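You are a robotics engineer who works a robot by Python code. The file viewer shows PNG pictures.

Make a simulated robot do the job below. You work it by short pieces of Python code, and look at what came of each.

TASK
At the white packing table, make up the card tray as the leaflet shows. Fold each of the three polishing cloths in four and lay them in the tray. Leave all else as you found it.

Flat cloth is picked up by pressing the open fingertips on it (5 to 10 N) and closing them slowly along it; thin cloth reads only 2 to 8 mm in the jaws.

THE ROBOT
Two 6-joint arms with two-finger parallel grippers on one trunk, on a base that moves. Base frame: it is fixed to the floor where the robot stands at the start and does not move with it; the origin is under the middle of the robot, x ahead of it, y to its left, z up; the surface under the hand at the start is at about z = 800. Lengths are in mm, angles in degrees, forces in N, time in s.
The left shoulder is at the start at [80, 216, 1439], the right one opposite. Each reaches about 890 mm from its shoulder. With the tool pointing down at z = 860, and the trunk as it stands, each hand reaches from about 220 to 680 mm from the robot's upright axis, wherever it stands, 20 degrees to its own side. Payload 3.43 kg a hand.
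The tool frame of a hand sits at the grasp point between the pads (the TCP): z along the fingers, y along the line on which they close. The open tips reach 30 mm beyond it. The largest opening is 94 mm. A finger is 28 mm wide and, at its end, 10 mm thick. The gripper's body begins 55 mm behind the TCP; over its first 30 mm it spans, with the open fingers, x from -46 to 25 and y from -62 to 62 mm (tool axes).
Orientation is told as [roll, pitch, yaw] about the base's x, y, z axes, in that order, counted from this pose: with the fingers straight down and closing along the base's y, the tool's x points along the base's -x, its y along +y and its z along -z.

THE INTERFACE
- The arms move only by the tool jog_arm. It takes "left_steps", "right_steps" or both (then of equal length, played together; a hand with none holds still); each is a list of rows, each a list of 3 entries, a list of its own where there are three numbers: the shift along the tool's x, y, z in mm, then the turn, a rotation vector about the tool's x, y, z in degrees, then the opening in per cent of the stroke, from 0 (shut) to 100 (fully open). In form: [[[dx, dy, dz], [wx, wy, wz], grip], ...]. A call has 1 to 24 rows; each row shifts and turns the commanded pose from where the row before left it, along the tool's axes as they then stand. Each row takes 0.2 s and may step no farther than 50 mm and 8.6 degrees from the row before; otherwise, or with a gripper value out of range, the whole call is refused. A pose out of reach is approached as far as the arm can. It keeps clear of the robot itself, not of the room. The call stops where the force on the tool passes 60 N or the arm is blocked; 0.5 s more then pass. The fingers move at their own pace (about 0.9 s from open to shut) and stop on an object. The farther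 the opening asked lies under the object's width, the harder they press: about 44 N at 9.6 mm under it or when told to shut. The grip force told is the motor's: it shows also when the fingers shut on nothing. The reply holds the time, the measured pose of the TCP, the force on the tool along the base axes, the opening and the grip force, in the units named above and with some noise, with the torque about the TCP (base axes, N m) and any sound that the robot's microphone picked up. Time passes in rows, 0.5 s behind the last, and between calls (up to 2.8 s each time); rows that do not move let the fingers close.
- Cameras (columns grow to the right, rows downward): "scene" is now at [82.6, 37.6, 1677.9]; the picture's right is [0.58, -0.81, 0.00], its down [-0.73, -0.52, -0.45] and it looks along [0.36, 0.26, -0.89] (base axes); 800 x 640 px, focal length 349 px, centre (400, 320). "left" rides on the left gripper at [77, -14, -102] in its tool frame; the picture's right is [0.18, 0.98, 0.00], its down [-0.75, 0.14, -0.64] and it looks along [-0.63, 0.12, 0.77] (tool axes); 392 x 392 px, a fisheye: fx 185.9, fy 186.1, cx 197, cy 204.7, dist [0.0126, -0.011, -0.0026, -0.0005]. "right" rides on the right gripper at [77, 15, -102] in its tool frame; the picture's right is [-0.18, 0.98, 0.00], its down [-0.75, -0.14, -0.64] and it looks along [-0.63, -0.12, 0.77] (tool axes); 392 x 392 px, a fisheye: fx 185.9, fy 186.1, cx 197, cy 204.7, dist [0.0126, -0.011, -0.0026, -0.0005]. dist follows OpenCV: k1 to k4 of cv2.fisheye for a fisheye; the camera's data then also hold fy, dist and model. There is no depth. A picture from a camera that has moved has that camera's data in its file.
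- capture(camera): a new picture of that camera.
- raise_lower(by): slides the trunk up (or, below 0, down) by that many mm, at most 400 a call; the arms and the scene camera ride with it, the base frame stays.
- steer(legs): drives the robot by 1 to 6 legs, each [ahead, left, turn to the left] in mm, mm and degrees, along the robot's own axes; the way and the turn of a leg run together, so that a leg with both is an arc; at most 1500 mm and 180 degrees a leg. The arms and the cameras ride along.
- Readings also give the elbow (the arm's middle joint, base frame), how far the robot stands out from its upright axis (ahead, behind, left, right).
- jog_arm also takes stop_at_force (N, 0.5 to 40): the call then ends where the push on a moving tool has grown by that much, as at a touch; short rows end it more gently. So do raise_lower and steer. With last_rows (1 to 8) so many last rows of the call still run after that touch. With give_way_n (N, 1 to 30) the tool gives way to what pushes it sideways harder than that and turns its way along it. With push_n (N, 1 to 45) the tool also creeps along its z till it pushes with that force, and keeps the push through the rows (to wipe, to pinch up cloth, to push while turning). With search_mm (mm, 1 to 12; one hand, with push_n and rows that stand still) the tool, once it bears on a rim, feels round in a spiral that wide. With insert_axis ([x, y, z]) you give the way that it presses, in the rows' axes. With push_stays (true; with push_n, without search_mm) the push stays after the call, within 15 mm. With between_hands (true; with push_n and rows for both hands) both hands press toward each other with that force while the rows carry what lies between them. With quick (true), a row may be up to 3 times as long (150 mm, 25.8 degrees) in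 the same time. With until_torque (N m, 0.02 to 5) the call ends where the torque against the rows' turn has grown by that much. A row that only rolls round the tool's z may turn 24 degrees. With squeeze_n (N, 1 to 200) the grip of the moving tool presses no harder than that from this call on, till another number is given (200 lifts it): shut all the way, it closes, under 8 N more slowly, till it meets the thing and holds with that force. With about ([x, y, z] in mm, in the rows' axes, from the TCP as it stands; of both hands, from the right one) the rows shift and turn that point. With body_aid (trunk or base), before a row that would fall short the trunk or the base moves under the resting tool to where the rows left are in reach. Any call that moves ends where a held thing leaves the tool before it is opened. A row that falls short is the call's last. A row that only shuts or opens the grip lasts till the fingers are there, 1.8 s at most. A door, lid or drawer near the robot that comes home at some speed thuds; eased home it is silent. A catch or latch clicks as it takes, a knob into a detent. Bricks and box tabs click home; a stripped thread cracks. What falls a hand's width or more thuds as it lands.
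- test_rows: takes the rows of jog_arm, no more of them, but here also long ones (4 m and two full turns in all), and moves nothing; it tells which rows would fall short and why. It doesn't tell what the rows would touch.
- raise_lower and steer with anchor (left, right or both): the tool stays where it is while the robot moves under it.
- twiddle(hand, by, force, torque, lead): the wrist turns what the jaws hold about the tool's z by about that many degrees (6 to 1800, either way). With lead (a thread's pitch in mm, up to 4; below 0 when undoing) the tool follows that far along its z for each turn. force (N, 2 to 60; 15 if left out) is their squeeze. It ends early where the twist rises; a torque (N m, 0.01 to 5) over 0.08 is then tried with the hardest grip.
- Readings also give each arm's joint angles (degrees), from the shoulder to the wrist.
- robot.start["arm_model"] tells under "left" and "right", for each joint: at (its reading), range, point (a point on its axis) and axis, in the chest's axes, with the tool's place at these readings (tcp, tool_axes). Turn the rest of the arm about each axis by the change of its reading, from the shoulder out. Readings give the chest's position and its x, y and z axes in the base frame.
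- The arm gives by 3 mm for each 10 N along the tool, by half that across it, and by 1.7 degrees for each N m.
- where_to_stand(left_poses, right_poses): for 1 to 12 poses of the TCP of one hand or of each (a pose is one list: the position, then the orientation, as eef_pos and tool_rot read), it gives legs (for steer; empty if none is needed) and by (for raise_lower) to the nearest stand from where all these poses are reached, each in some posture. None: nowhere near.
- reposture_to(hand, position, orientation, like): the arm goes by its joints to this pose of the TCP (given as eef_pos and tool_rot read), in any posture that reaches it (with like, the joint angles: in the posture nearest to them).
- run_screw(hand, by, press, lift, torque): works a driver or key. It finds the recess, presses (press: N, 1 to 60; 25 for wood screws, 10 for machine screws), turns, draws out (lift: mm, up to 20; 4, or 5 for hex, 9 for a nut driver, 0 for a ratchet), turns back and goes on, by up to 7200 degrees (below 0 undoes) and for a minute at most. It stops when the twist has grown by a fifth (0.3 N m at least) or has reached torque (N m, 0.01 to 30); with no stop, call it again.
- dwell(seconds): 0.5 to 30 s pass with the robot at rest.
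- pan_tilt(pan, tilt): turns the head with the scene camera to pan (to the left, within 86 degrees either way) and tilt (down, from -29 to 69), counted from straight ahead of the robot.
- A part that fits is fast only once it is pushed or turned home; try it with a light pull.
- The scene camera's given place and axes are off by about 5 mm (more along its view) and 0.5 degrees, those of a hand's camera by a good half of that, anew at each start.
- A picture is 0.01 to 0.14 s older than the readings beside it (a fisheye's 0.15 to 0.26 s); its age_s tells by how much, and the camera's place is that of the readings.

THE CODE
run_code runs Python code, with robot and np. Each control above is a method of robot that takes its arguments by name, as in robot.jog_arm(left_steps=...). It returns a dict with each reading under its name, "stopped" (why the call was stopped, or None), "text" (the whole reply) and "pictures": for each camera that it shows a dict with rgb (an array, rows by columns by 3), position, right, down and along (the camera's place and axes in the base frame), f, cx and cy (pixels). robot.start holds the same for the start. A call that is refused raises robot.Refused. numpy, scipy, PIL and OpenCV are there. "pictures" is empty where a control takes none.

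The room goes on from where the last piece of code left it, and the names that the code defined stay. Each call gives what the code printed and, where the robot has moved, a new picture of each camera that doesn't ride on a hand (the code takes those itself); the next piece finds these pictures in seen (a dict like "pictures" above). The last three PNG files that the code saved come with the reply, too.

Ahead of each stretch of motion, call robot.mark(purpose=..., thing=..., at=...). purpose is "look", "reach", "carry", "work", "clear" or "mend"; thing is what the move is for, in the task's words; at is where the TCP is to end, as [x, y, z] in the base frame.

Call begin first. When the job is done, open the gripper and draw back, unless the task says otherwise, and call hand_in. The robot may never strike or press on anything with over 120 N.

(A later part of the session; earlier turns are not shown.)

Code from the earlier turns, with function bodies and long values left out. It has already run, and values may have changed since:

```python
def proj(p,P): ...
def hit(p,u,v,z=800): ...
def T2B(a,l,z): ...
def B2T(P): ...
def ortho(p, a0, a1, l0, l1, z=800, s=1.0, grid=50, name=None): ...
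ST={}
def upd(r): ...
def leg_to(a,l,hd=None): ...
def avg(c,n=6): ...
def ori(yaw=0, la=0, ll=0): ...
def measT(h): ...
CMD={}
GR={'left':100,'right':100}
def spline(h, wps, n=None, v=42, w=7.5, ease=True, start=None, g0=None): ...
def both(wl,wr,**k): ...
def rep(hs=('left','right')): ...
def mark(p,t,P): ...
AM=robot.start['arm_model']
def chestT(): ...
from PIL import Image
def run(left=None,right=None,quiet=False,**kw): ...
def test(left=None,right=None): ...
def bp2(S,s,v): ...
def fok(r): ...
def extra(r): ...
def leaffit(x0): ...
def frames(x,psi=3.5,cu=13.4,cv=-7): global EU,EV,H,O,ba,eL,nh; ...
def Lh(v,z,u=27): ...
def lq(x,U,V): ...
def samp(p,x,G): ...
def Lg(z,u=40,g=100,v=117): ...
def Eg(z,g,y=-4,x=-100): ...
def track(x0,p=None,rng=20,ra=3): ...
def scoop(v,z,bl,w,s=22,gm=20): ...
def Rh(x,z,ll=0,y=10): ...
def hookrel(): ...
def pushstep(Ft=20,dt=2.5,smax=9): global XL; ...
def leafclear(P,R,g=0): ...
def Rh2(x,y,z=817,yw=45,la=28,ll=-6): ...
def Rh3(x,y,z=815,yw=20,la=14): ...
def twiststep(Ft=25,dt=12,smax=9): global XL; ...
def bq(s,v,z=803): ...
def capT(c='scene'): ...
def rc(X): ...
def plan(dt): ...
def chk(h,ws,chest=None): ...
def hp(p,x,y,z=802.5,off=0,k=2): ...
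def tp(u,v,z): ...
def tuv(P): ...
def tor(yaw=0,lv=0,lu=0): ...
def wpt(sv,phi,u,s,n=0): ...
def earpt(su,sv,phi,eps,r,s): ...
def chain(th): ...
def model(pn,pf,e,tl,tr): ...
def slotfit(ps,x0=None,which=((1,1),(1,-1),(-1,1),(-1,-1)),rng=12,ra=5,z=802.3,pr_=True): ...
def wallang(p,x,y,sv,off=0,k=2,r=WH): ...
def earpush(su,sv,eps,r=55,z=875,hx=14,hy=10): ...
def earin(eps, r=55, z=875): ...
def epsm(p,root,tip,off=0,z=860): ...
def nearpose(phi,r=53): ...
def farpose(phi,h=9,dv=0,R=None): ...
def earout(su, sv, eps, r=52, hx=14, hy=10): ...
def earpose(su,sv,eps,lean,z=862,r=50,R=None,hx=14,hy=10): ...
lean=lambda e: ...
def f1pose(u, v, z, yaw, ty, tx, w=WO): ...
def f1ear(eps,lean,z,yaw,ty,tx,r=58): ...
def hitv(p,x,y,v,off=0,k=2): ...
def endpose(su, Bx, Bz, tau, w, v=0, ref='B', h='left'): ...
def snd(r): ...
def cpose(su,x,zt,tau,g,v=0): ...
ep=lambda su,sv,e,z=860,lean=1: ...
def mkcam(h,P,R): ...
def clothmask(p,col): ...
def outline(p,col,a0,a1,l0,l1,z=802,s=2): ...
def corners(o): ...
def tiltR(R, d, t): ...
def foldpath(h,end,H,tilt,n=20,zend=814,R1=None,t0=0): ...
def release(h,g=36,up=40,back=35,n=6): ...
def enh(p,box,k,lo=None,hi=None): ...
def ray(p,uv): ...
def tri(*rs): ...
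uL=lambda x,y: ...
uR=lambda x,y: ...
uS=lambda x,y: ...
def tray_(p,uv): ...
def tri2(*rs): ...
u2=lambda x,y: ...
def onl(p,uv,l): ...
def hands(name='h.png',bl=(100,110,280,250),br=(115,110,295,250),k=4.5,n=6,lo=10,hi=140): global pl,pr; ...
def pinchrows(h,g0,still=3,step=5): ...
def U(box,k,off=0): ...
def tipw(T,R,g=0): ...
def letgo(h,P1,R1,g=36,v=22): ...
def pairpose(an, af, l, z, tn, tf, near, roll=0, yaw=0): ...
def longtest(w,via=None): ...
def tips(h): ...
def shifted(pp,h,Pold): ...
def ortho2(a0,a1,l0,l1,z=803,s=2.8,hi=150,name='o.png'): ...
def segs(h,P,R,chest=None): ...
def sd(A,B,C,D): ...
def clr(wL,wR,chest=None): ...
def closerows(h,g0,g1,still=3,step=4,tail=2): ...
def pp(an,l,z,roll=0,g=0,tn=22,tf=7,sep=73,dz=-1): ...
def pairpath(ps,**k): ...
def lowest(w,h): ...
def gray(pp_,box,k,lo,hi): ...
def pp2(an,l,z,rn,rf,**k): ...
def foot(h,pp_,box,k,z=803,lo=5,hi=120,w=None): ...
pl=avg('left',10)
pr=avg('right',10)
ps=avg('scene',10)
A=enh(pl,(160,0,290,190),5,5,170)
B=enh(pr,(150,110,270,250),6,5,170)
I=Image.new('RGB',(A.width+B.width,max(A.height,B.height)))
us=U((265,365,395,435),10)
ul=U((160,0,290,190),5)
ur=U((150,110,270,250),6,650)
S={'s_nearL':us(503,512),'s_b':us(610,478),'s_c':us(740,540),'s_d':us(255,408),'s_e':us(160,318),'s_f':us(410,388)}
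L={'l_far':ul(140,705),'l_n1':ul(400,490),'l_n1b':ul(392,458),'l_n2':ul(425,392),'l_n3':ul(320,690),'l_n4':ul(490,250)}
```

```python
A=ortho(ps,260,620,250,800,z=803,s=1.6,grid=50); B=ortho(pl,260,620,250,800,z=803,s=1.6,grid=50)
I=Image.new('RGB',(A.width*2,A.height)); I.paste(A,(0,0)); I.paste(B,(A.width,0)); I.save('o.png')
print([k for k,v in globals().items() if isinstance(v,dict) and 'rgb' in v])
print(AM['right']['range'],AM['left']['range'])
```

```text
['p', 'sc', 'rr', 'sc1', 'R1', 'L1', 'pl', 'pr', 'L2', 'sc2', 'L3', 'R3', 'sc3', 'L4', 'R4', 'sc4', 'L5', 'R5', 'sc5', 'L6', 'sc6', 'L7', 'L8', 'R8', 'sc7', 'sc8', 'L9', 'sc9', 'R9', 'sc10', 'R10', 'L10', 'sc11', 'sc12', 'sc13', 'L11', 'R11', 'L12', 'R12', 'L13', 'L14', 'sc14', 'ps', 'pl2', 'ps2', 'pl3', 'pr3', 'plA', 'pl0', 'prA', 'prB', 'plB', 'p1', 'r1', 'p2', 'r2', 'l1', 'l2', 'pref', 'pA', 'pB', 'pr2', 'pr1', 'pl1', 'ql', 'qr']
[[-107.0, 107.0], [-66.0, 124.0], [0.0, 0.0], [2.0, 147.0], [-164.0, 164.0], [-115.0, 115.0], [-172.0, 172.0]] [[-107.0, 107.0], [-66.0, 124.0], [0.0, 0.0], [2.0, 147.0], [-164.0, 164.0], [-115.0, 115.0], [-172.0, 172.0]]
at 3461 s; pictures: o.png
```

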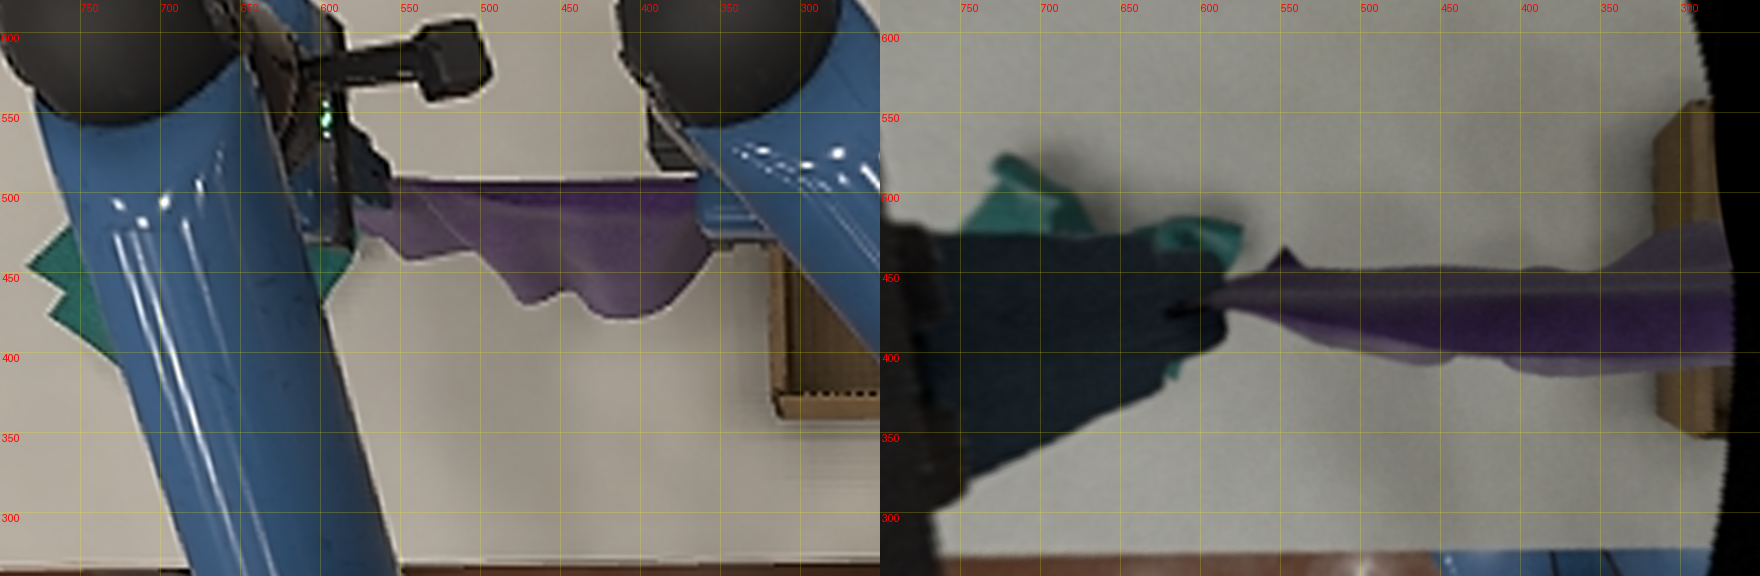

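```python
path=[(345,975,10),(303,950,10),(306,932,8),(336,914,4),(376,882,-2),(414,842,-8),(438,819,-12),(450,809,-13)]
lL=[545,555,555,555,555,555,555,555]
wl=[tipw([a,l,z],ori(90,t),0) for (a,z,t),l in zip(path,lL)]
wr=[tipw([a,l-204,z],ori(90,t),0) for (a,z,t),l in zip(path,lL)]
A,B=both(wl,wr,v=22); print(len(A))
print(chk('left',A)); print(chk('right',B)); print(test(A,B)); print([clr(x,y)[:3] for x,y in zip(wl,wr)])
```

```text
18
[[  11.  -12.  125.    2. -105.   80.    0.]
 [  14.  -15.  127.    2. -103.   77.    0.]
 [  18.  -18.  128.    3. -101.   73.    0.]
 [  22.  -21.  129.    3.  -99.   69.    0.]
 [  26.  -24.  129.    4.  -96.   65.    0.]
 [  30.  -27.  130.    5.  -94.   61.    0.]
 [  35.  -30.  129.    6.  -91.   56.    0.]
 [  35.  -29.  126.    5.  -89.   56.    0.]
 [  31.  -26.  122.    3.  -90.   59.    0.]
 [  27.  -22.  117.    2.  -92.   63.    0.]
 [  24.  -18.  112.    1.  -93.   66.    0.]
 [  22.  -14.  106.   -0.  -94.   68.    0.]
 [  20.  -10.  100.   -1.  -94.   70.    0.]
 [  19.   -6.   94.   -2.  -93.   72.    0.]
 [  17.   -2.   87.   -2.  -92.   73.    0.]
 [  16.    3.   78.   -3.  -91.   74.    0.]
 [  15.    7.   71.   -3.  -89.   75.    0.]
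 [  15.    9.   67.   -3.  -88.   76.    0.]
 [  15.    9.   67.   -3.  -88.   76.    0.]]
[[ -46.    6.  106.   -6. -106.  -46.    0.]
 [ -49.    5.  107.   -7. -106.  -43.    0.]
 [ -53.    4.  106.   -7. -105.  -40.    0.]
 [ -56.    3.  106.   -8. -104.  -36.    0.]
 [ -60.    2.  106.   -9. -103.  -33.    0.]
 [ -63.    1.  105.   -9. -102.  -29.    0.]
 [ -67.    0.  105.   -9. -101.  -26.    0.]
 [ -66.    0.  101.   -8.  -98.  -25.    0.]
 [ -63.    1.   98.   -6.  -96.  -28.    0.]
 [ -59.    4.   93.   -3.  -95.  -32.    0.]
 [ -56.    6.   88.   -1.  -93.  -35.    0.]
 [ -53.    9.   82.    1.  -92.  -38.    0.]
 [ -50.   12.   75.    3.  -90.  -40.    0.]
 [ -48.   15.   68.    4.  -87.  -43.    0.]
 [ -45.   20.   58.    6.  -84.  -46.    0.]
 [ -43.   25.   46.    7.  -79.  -49.    0.]
 [ -42.   32.   31.    9.  -73.  -52.    0.]
 [ -41.   41.   12.    9.  -64.  -54.    7.]
 [ -41.   41.   12.    9.  -64.  -54.    7.]]
TEST ["left hand would fall short: row 5, 6, 7 (row 5: the arm would meet the robot's body; short by 12.0 mm and 0.0 degrees; another posture of the arm reaches the last pose; with body_aid the robot looks for a place from which the rows are in reach)", "right hand would fall short: row 5, 6, 7, 17, 18 (row 5: the arm would meet the robot's body; short by 17.0 mm and 0.0 degrees; the last pose is in reach with the trunk moved by -100.0 mm; with body_aid the robot looks for a place from which the rows are in reach)"]
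False
[array([183., 204., 183.]), array([166., 204., 166.]), array([170., 204., 170.]), array([182., 204., 182.]), array([191., 204., 191.]), array([195., 204., 195.]), array([198., 204., 198.]), array([198., 204., 198.])]
at 3461 s; pictures: scene
```

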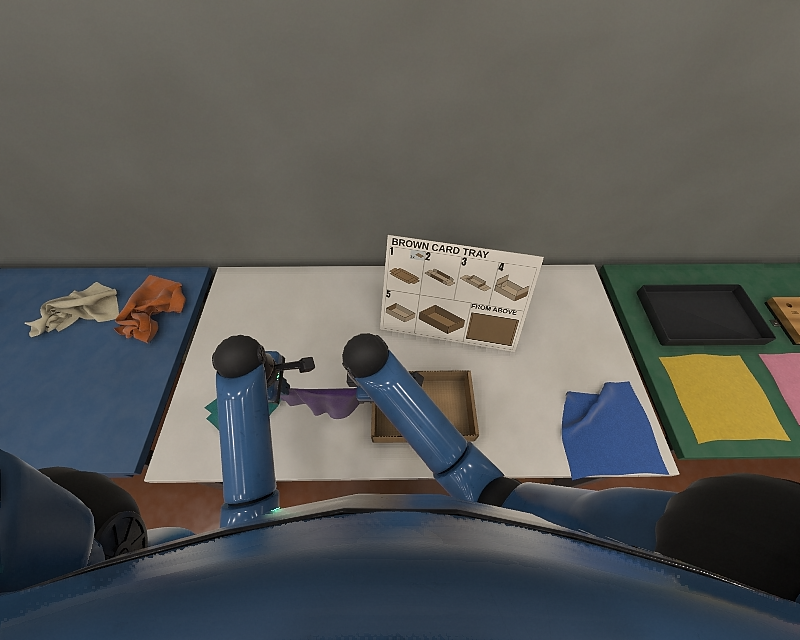

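```python
mark('carry','purple polishing cloth',CMD['left'][0])
r=upd(robot.steer(legs=[leg_to(44,435)],anchor='both')); print(r['stopped'],extra(r)); rep()
print(chestT()[0])
PL,RL=measT('left'); PR,RR=measT('right'); print(np.linalg.norm(PL-PR))
```

```text
None []
left P [ 425.1  499.2 1032.2] cmd-meas [-1.3  0.8 -0.5] z [ 0.14 -0.01 -0.99] F [ 0.7 -2.8  1.1] w 2.4 gf 44.8 J [-28.5, -5.9, 0.0, 119.7, -3.8, -106.4, 117.6]
right P [ 424.4  293.9 1030.4] cmd-meas [-0.5 -0.9  1.3] z [ 0.13 -0.   -0.99] F [ 1.1  4.8 -0.9] w 1.8 gf 44.2 J [-16.4, -9.2, 0.0, 122.6, -2.2, -106.5, -74.9]
[  47.15931192  434.63056646 1505.3       ]
205.28726214746007
at 3466 s; pictures: scene
```

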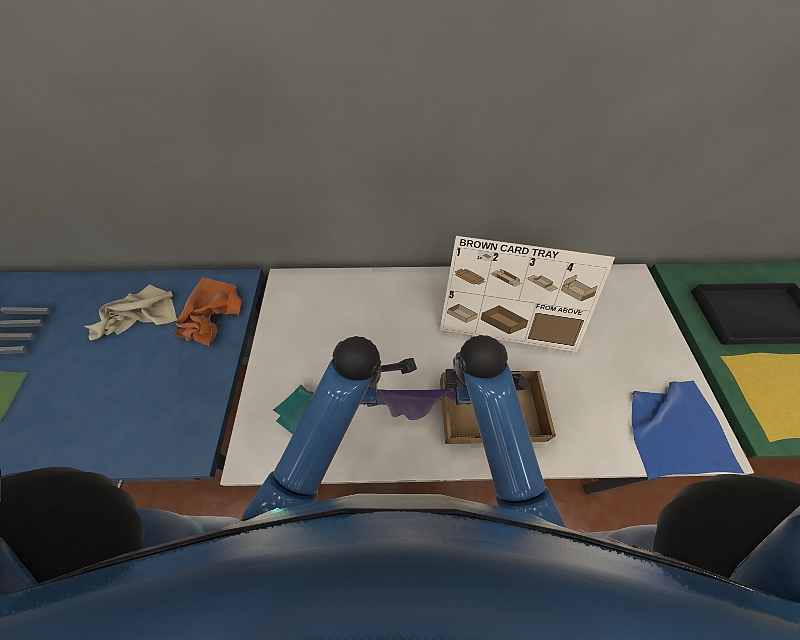

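```python
ps2=avg('scene',10)
enh(ps2,(355,370,485,440),10,10,190).save('s.png')
for h in('left','right'): CMD[h]=measT(h)
lL=[545,555,555,555,555,555,555,555]
wl=[tipw([a,l,z],ori(90,t),0) for (a,z,t),l in zip(path,lL)]
wr=[tipw([a,l-205,z],ori(90,t),0) for (a,z,t),l in zip(path,lL)]
A,B=both(wl,wr,v=22); print(len(A))
print(chk('left',A)[::3]); print(chk('right',B)[::3]); print(test(A,B)); print([clr(x,y)[:3] for x,y in zip(wl,wr)])
```

```text
18
[[ -28.   -8.  121.   -4. -106.  117.    0.]
 [ -29.  -19.  128.   -5. -100.  118.    0.]
 [ -34.  -31.  130.   -6.  -91.  124.    0.]
 [ -26.  -23.  118.   -2.  -91.  116.    0.]
 [ -19.  -11.  101.    1.  -94.  109.    0.]
 [ -15.    2.   79.    3.  -91.  105.    0.]
 [ -13.    8.   68.    3.  -88.  104.    0.]]
[[ -18.  -10.  123.   -3. -106.  -73.    0.]
 [ -30.  -18.  127.   -5. -101.  -62.    0.]
 [ -44.  -26.  127.   -7.  -94.  -48.    0.]
 [ -35.  -19.  115.   -2.  -93.  -56.    0.]
 [ -26.   -8.   98.    1.  -94.  -64.    0.]
 [ -22.    4.   76.    4.  -90.  -70.    0.]
 [ -20.   11.   64.    4.  -87.  -71.    0.]]
True
[array([205., 205., 205.]), array([205., 205., 205.]), array([205., 205., 205.]), array([205., 205., 205.]), array([205., 205., 205.]), array([205., 205., 205.]), array([205., 205., 205.]), array([205., 205., 205.])]
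at 3467 s; pictures: scene, s.png
```

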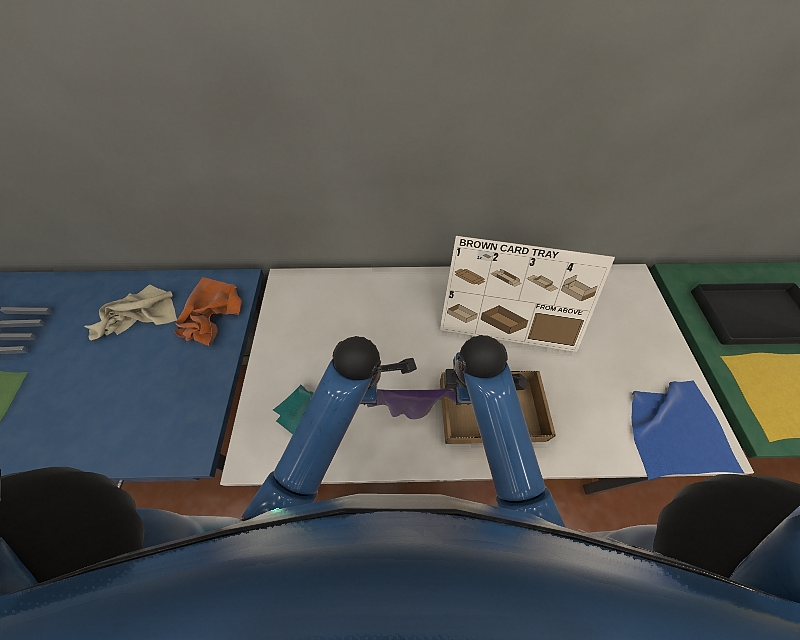

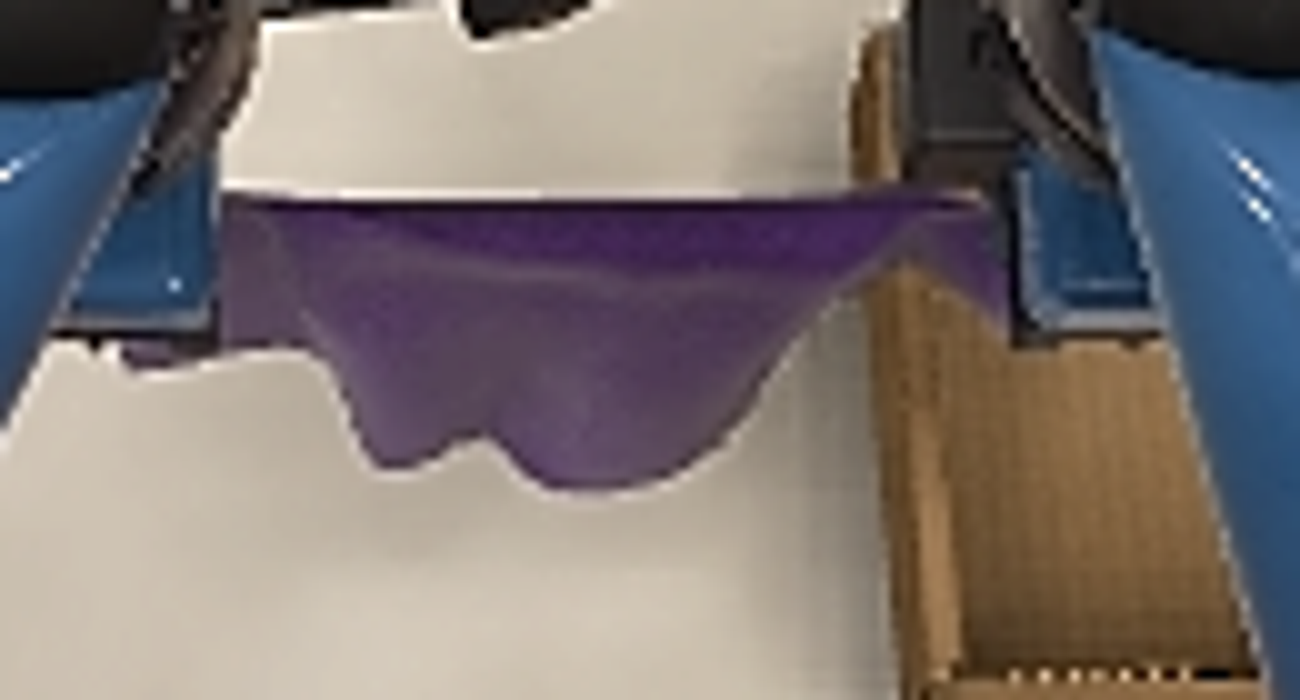

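```python
us2=U((355,370,485,440),10)
for a_,b_ in [((503,512),(385,470)),((610,478),(480,435)),((740,540),(590,490)),((255,408),(140,372)),((410,388),(305,345)),((295,255),(262,215))]:
    print(tri2(tray_(ps,us(*a_)),tray_(ps2,us2(*b_))))
pr=avg('right',6); pl=avg('left',6)
for z in (860,880,900,930): print(z,B2T(hit(ps2,*us2(905,255),z)).round(),B2T(hit(ps2,*us2(1005,330),z)).round(),B2T(hit(pr,*ur(950,128),z)).round(),B2T(hit(pr,*ur(1050,325),z)).round(),B2T(hit(pr,*ur(840,300),z)).round())
```

```text
(array([398.7, 448.2, 904.4]), [0.4, 0.4])
(array([409.6, 424.8, 896. ]), [0.4, 0.4])
(array([404. , 396.7, 864.8]), [1.1, 1.1])
(array([418.4, 507.2, 922.2]), [0.1, 0.1])
(array([419.7, 466.8, 934.9]), [0.6, 0.6])
(array([ 421.5,  473.3, 1018.2]), [0.3, 0.3])
860 [468. 311. 860.] [447. 286. 860.] [444. 302. 860.] [427. 361. 860.] [483. 346. 860.]
880 [461. 314. 880.] [441. 290. 880.] [440. 296. 880.] [425. 350. 880.] [477. 337. 880.]
900 [454. 316. 900.] [434. 293. 900.] [437. 289. 900.] [423. 340. 900.] [470. 327. 900.]
930 [443. 321. 930.] [424. 298. 930.] [432. 280. 930.] [419. 324. 930.] [461. 313. 930.]
at 3467 s; pictures: none, as the robot has not moved
```

```python
path=[(395,1008,10),(340,990,10),(304,958,10),(306,936,8),(336,916,4),(376,884,-2),(414,843,-8),(438,819,-12),(450,809,-13)]
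lL=[535,555,555,555,555,555,555,555,555]
wl=[tipw([a,l,z],ori(90,t),0) for (a,z,t),l in zip(path,lL)]
wr=[tipw([a,l-205,z],ori(90,t),0) for (a,z,t),l in zip(path,lL)]
A,B=both(wl,wr,v=22); print(len(A))
if test(A,B):
    mark('carry','purple polishing cloth',wl[-1][0])
    r=run(A,B)
ps=avg('scene',6); hands('h.png',bl=(0,0,392,392),br=(0,0,392,392),k=2.2,lo=5,hi=190)
ortho(ps,260,560,280,680,z=803,s=3,grid=50,name='o.png')
```

```text
19
left P [457.1 555.  839.9] cmd-meas [-0.3 -0.  -1.7] z [-0.22 -0.   -0.98] F [ 1.1 -1.8  4.4] w 2.4 gf 44.4 J [-13.4, 7.7, 0.0, 68.6, 3.3, -88.7, 103.8]
right P [456.6 351.  839.3] cmd-meas [ 0.1 -1.  -1.1] z [-0.22  0.   -0.98] F [ 0.2  1.3 -1.2] w 1.8 gf 44.3 J [-20.0, 10.6, 0.0, 64.6, 4.3, -87.3, -71.5]
at 3471 s; pictures: scene, h.png, o.png
```

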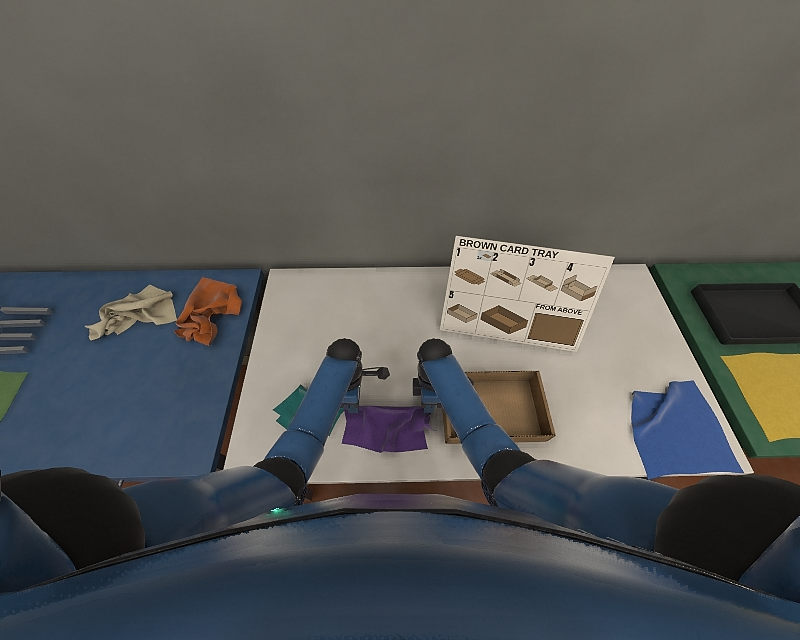

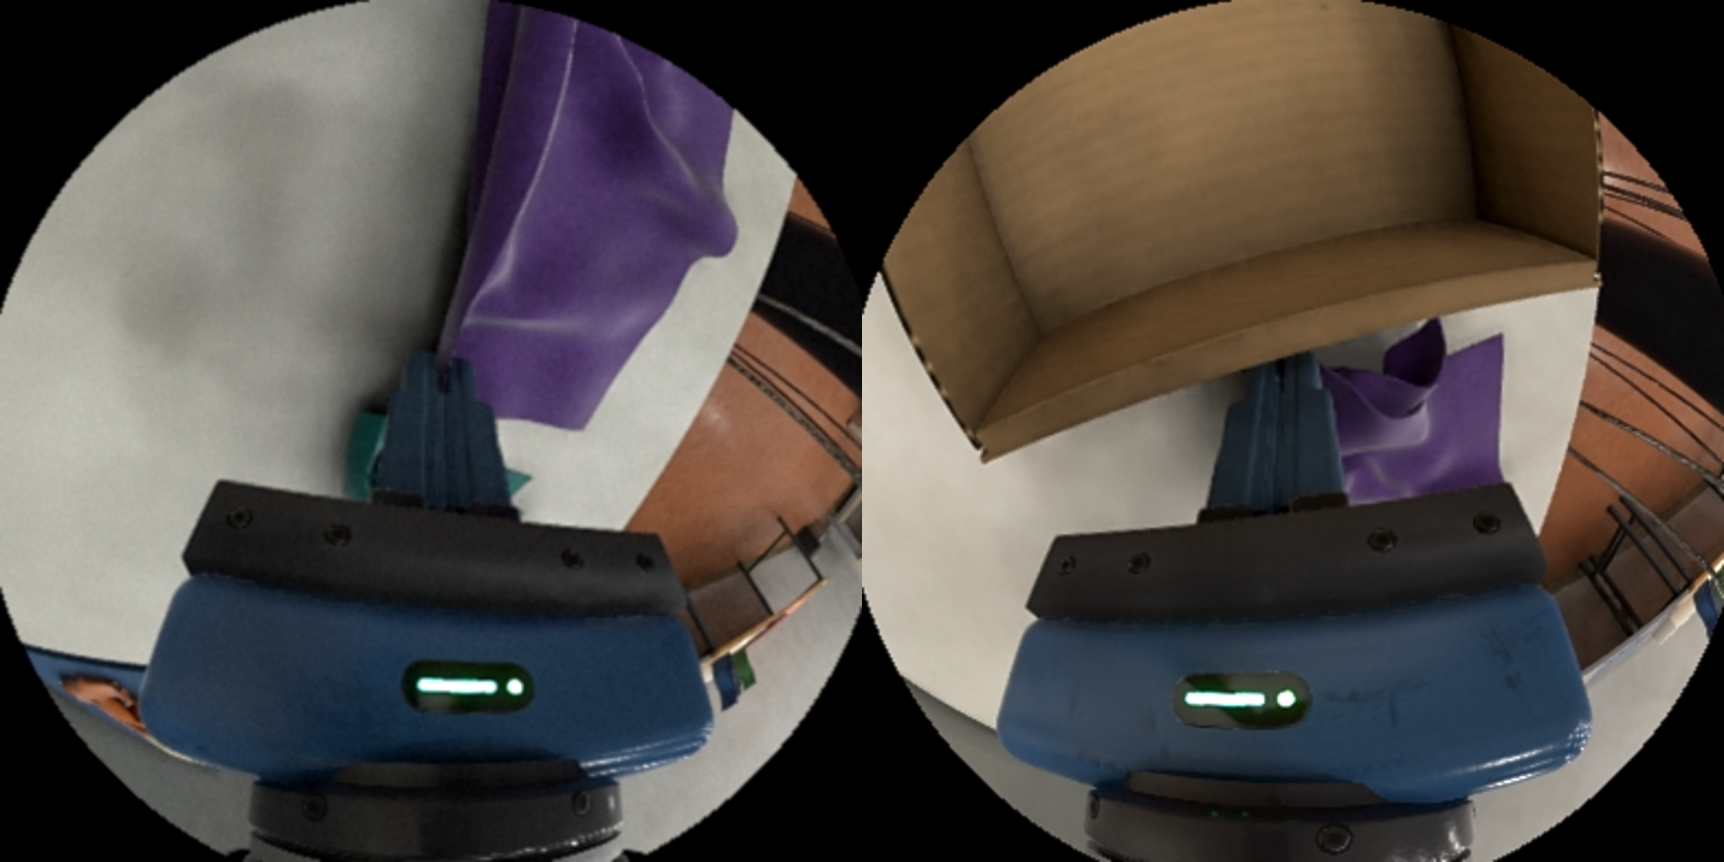

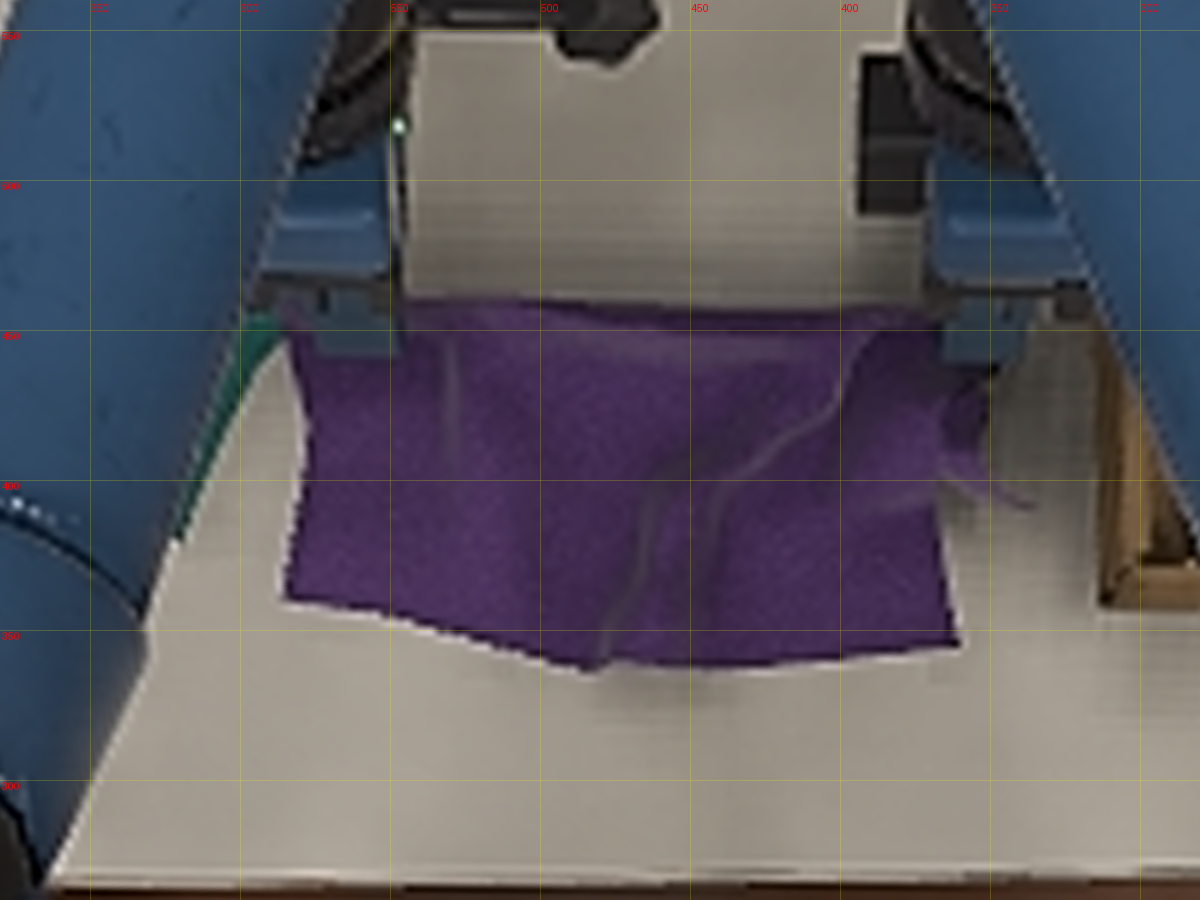

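```python
TL=np.array([378,559.5,862]); TR=np.array([365.6,385.4,862])
ws={}
for h,T,y in(('left',TL,78),('right',TR,96.5)):
    R1=ori(y); w,e=letgo(h,T-30*R1[:,2],R1,36)
    P,R=CMD[h]
    ws[h]=w+spline(h,[(P+[-8,0,50],R,32),e],n=6,start=w[-1][:2],g0=26)
if test(ws['left'],ws['right']):
    mark('mend','purple polishing cloth',ws['left'][-1][0])
    r=run(ws['left'],ws['right'])
ps=avg('scene',6); pl=avg('left'); pr=avg('right')
A=foot('left',pl,(110,80,290,240),4.5,hi=170); B=foot('right',pr,(120,80,300,240),4.5,hi=170)
I=Image.new('RGB',(A.width*2,A.height)); I.paste(A,(0,0)); I.paste(B,(A.width,0)); I.save('h.png')
ortho2(310,480,320,620,hi=170)
```

```text
left P [378.1 559.9 891.9] cmd-meas [-0.1 -0.4  0.1] z [ 0.  0. -1.] F [2.1 2.8 0.8] w 33.6 gf 0.1 J [-19.2, -14.1, 0.0, 102.1, -0.2, -87.9, 98.3]
right P [364.7 385.1 892.4] cmd-meas [ 0.9  0.3 -0.4] z [ 0.  0. -1.] F [ 0.4 -2.2  0.1] w 33.9 gf 0.0 J [-35.4, -9.6, 0.0, 98.3, 0.0, -88.6, -61.7]
at 3474 s; pictures: scene, h.png, o.png
```

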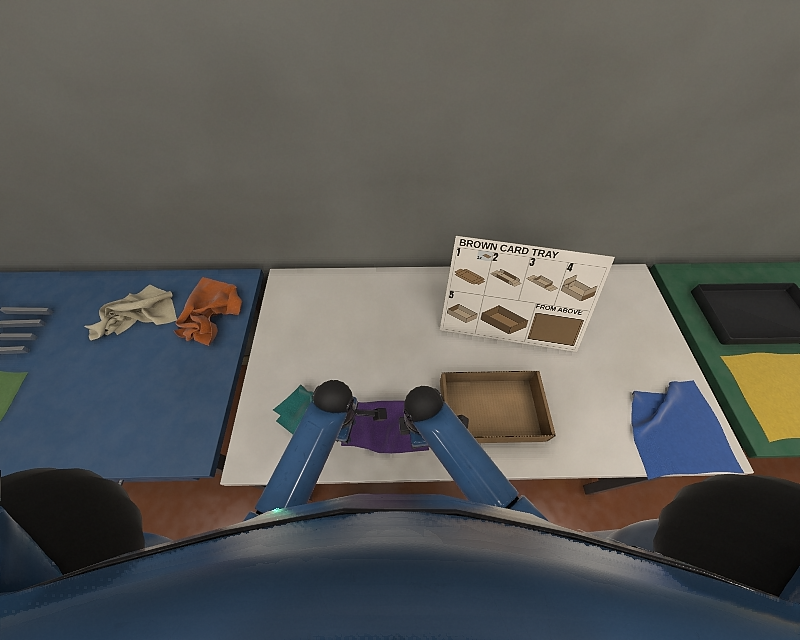

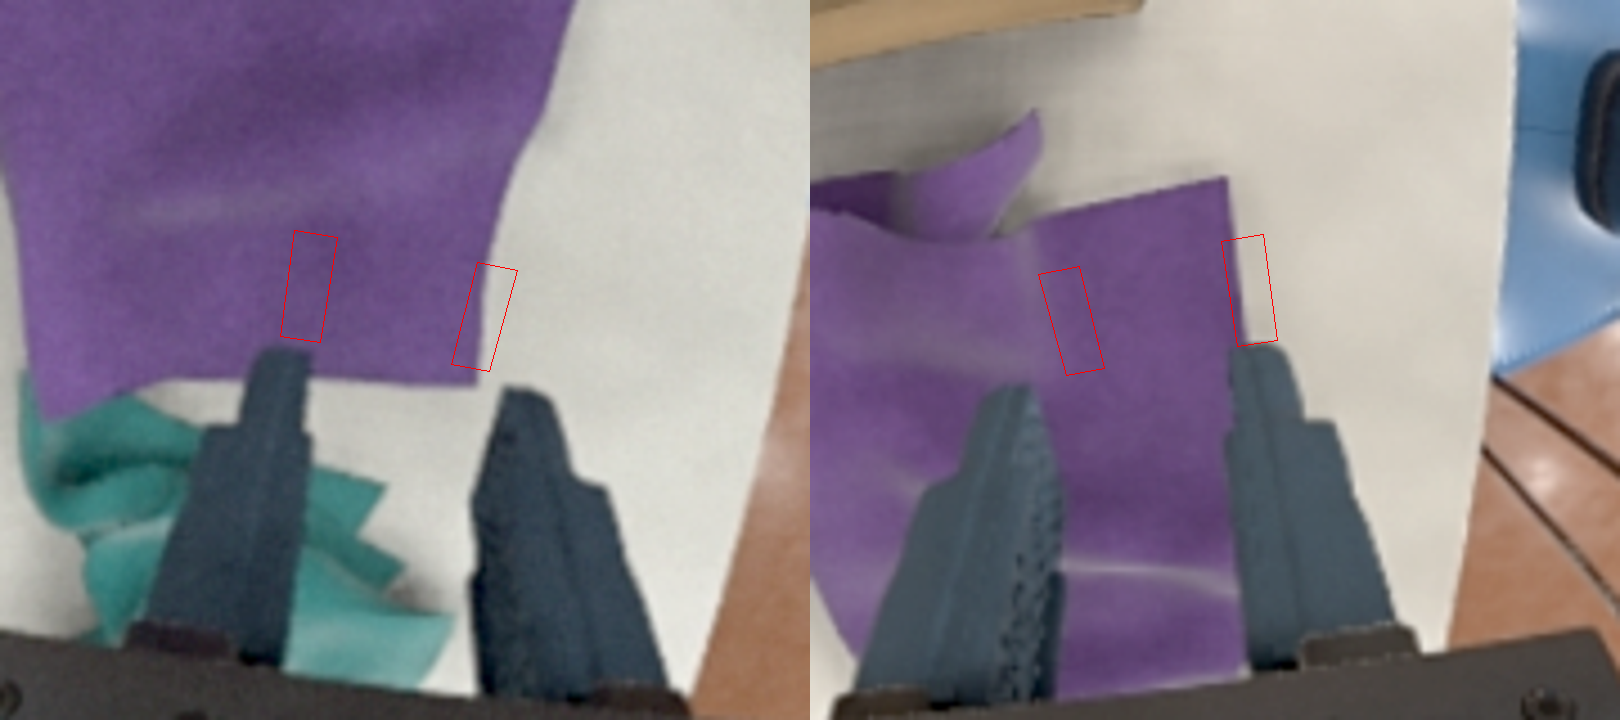

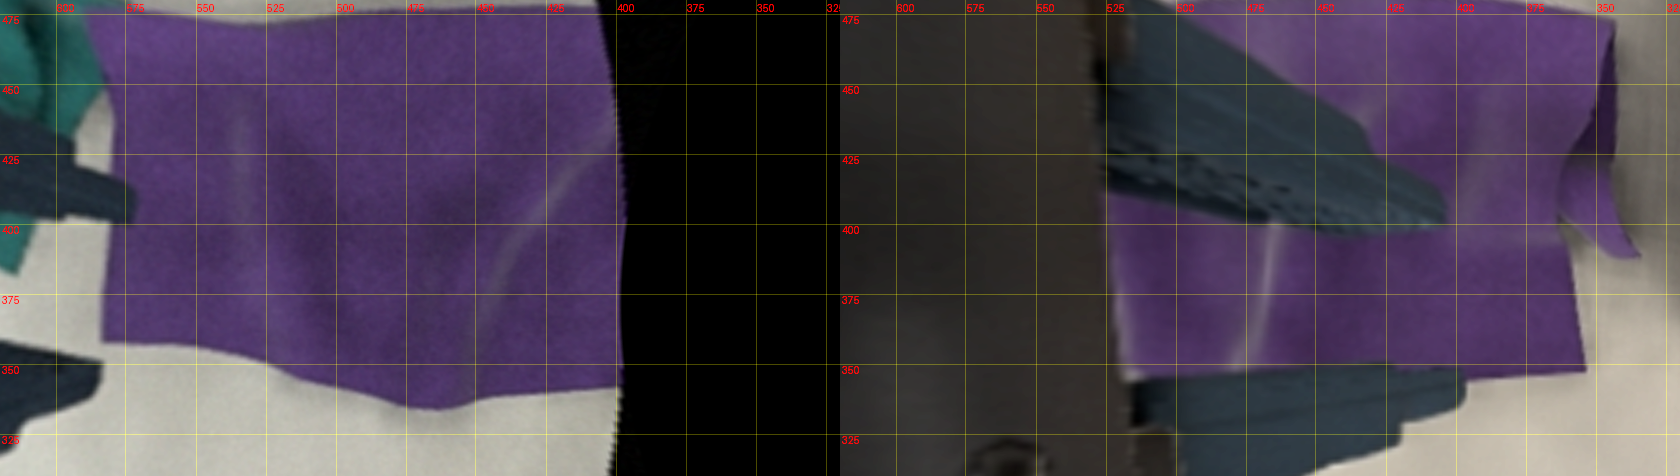

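```python
wl=[tipw([380,562,830],ori(86),36),tipw([380.5,562,804],ori(86),36)]
wr=[tipw([369,378,830],ori(94),36),tipw([369.5,377,804],ori(94),36)]
A,B=both(wl,wr,v=18)
mark('mend','purple polishing cloth',wl[-1][0])
r=run(A,B)
r=run(pinchrows('left',36),pinchrows('right',36),push_n=8)
hands('h.png',bl=(120,90,280,230),br=(125,90,285,230),k=5,hi=170)
```

```text
left P [380.9 562.1 834. ] cmd-meas [-0.4 -0.1  0. ] z [-0.  0. -1.] F [1.2 1.6 1.4] w 33.6 gf 0.1 J [-18.6, -11.5, 0.0, 89.2, -0.2, -77.9, 105.4]
right P [369.6 377.  833.9] cmd-meas [-0.1 -0.   0.1] z [-0.  0. -1.] F [ 0.6 -1.3 -0.2] w 33.9 gf 0.1 J [-33.5, -7.5, 0.0, 85.5, 0.2, -78.0, -61.4]
left P [380.8 561.7 833. ] cmd-meas [-0.2 -0.3 -2.6] z [ 0. -0. -1.] F [1.4 2.3 8.7] w 1.4 gf 41.4 J [-18.5, -11.5, 0.0, 88.9, 0.0, -77.3, 105.3]
right P [369.6 377.8 832.2] cmd-meas [-0.1  0.3 -2.8] z [ 0.01  0.   -1.  ] F [ 1.  -2.   9.3] w 2.4 gf 43.5 J [-33.7, -7.4, 0.0, 85.0, -0.1, -77.3, -61.0]
at 3491 s; pictures: scene, h.png
```

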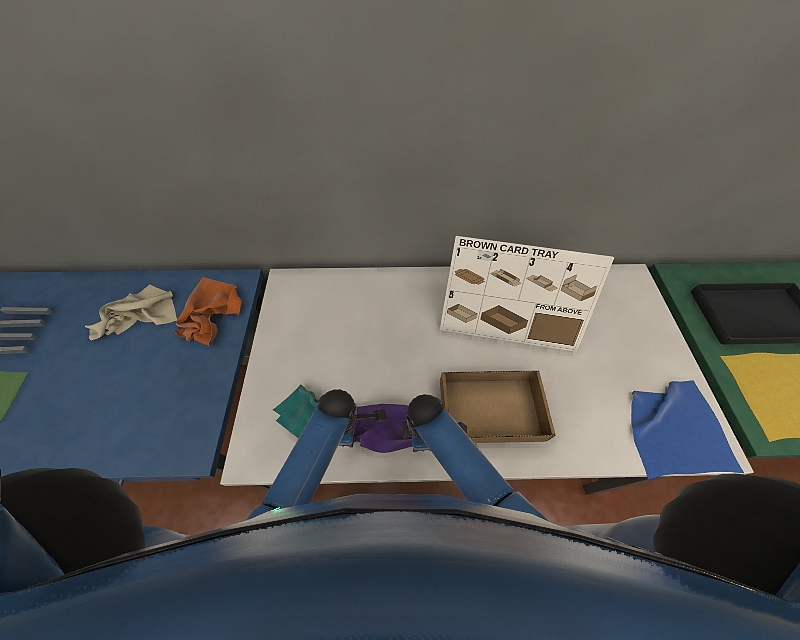

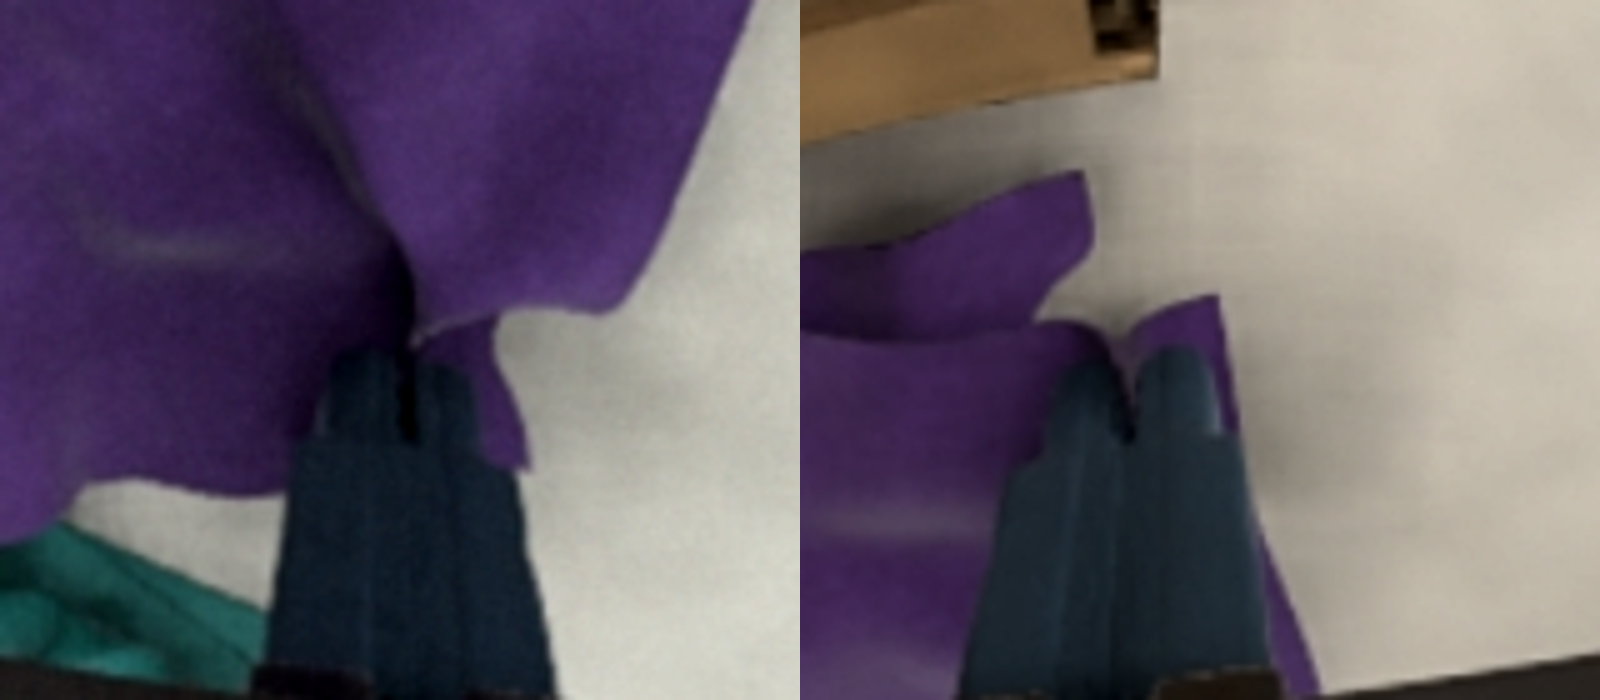

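```python
wl=[tipw([384,560,830],ori(87,0),0),tipw([400,553,920],ori(90,5),0),tipw([410,550,1052],ori(90,14),0)]
wr=[tipw([374,372,830],ori(93,0),0),tipw([398,358,920],ori(90,5),0),tipw([410,351,1052],ori(90,14),0)]
A,B=both(wl,wr,v=24); print(len(A),chk('left',A)[-1],chk('right',B)[-1])
if test(A,B):
    mark('mend','purple polishing cloth',wl[-1][0]); r=run(A,B)
ps=avg('scene',8); enh(ps,(330,360,470,450),9,10,190).save('s.png')
hands('h.png',bl=(60,0,330,260),br=(60,0,330,260),k=3,lo=5,hi=190)
```

```text
12 [ -23.  -13.  134.   -6. -109.  111.    0.] [ -31.   -9.  132.   -7. -110.  -63.    0.]
left P [ 402.8  550.6 1081.6] cmd-meas [-0.1 -0.6 -0.5] z [ 0.24 -0.   -0.97] F [0.9 0.3 0.6] w 1.4 gf 41.1 J [-23.1, -12.9, 0.0, 134.9, -5.8, -109.1, 111.5]
right P [ 403.6  351.  1080.5] cmd-meas [-0.9  0.   0.6] z [ 0.24  0.   -0.97] F [-0.7  2.   0.1] w 2.4 gf 43.9 J [-30.6, -9.3, 0.0, 131.6, -7.1, -110.2, -63.7]
at 3496 s; pictures: scene, s.png, h.png
```

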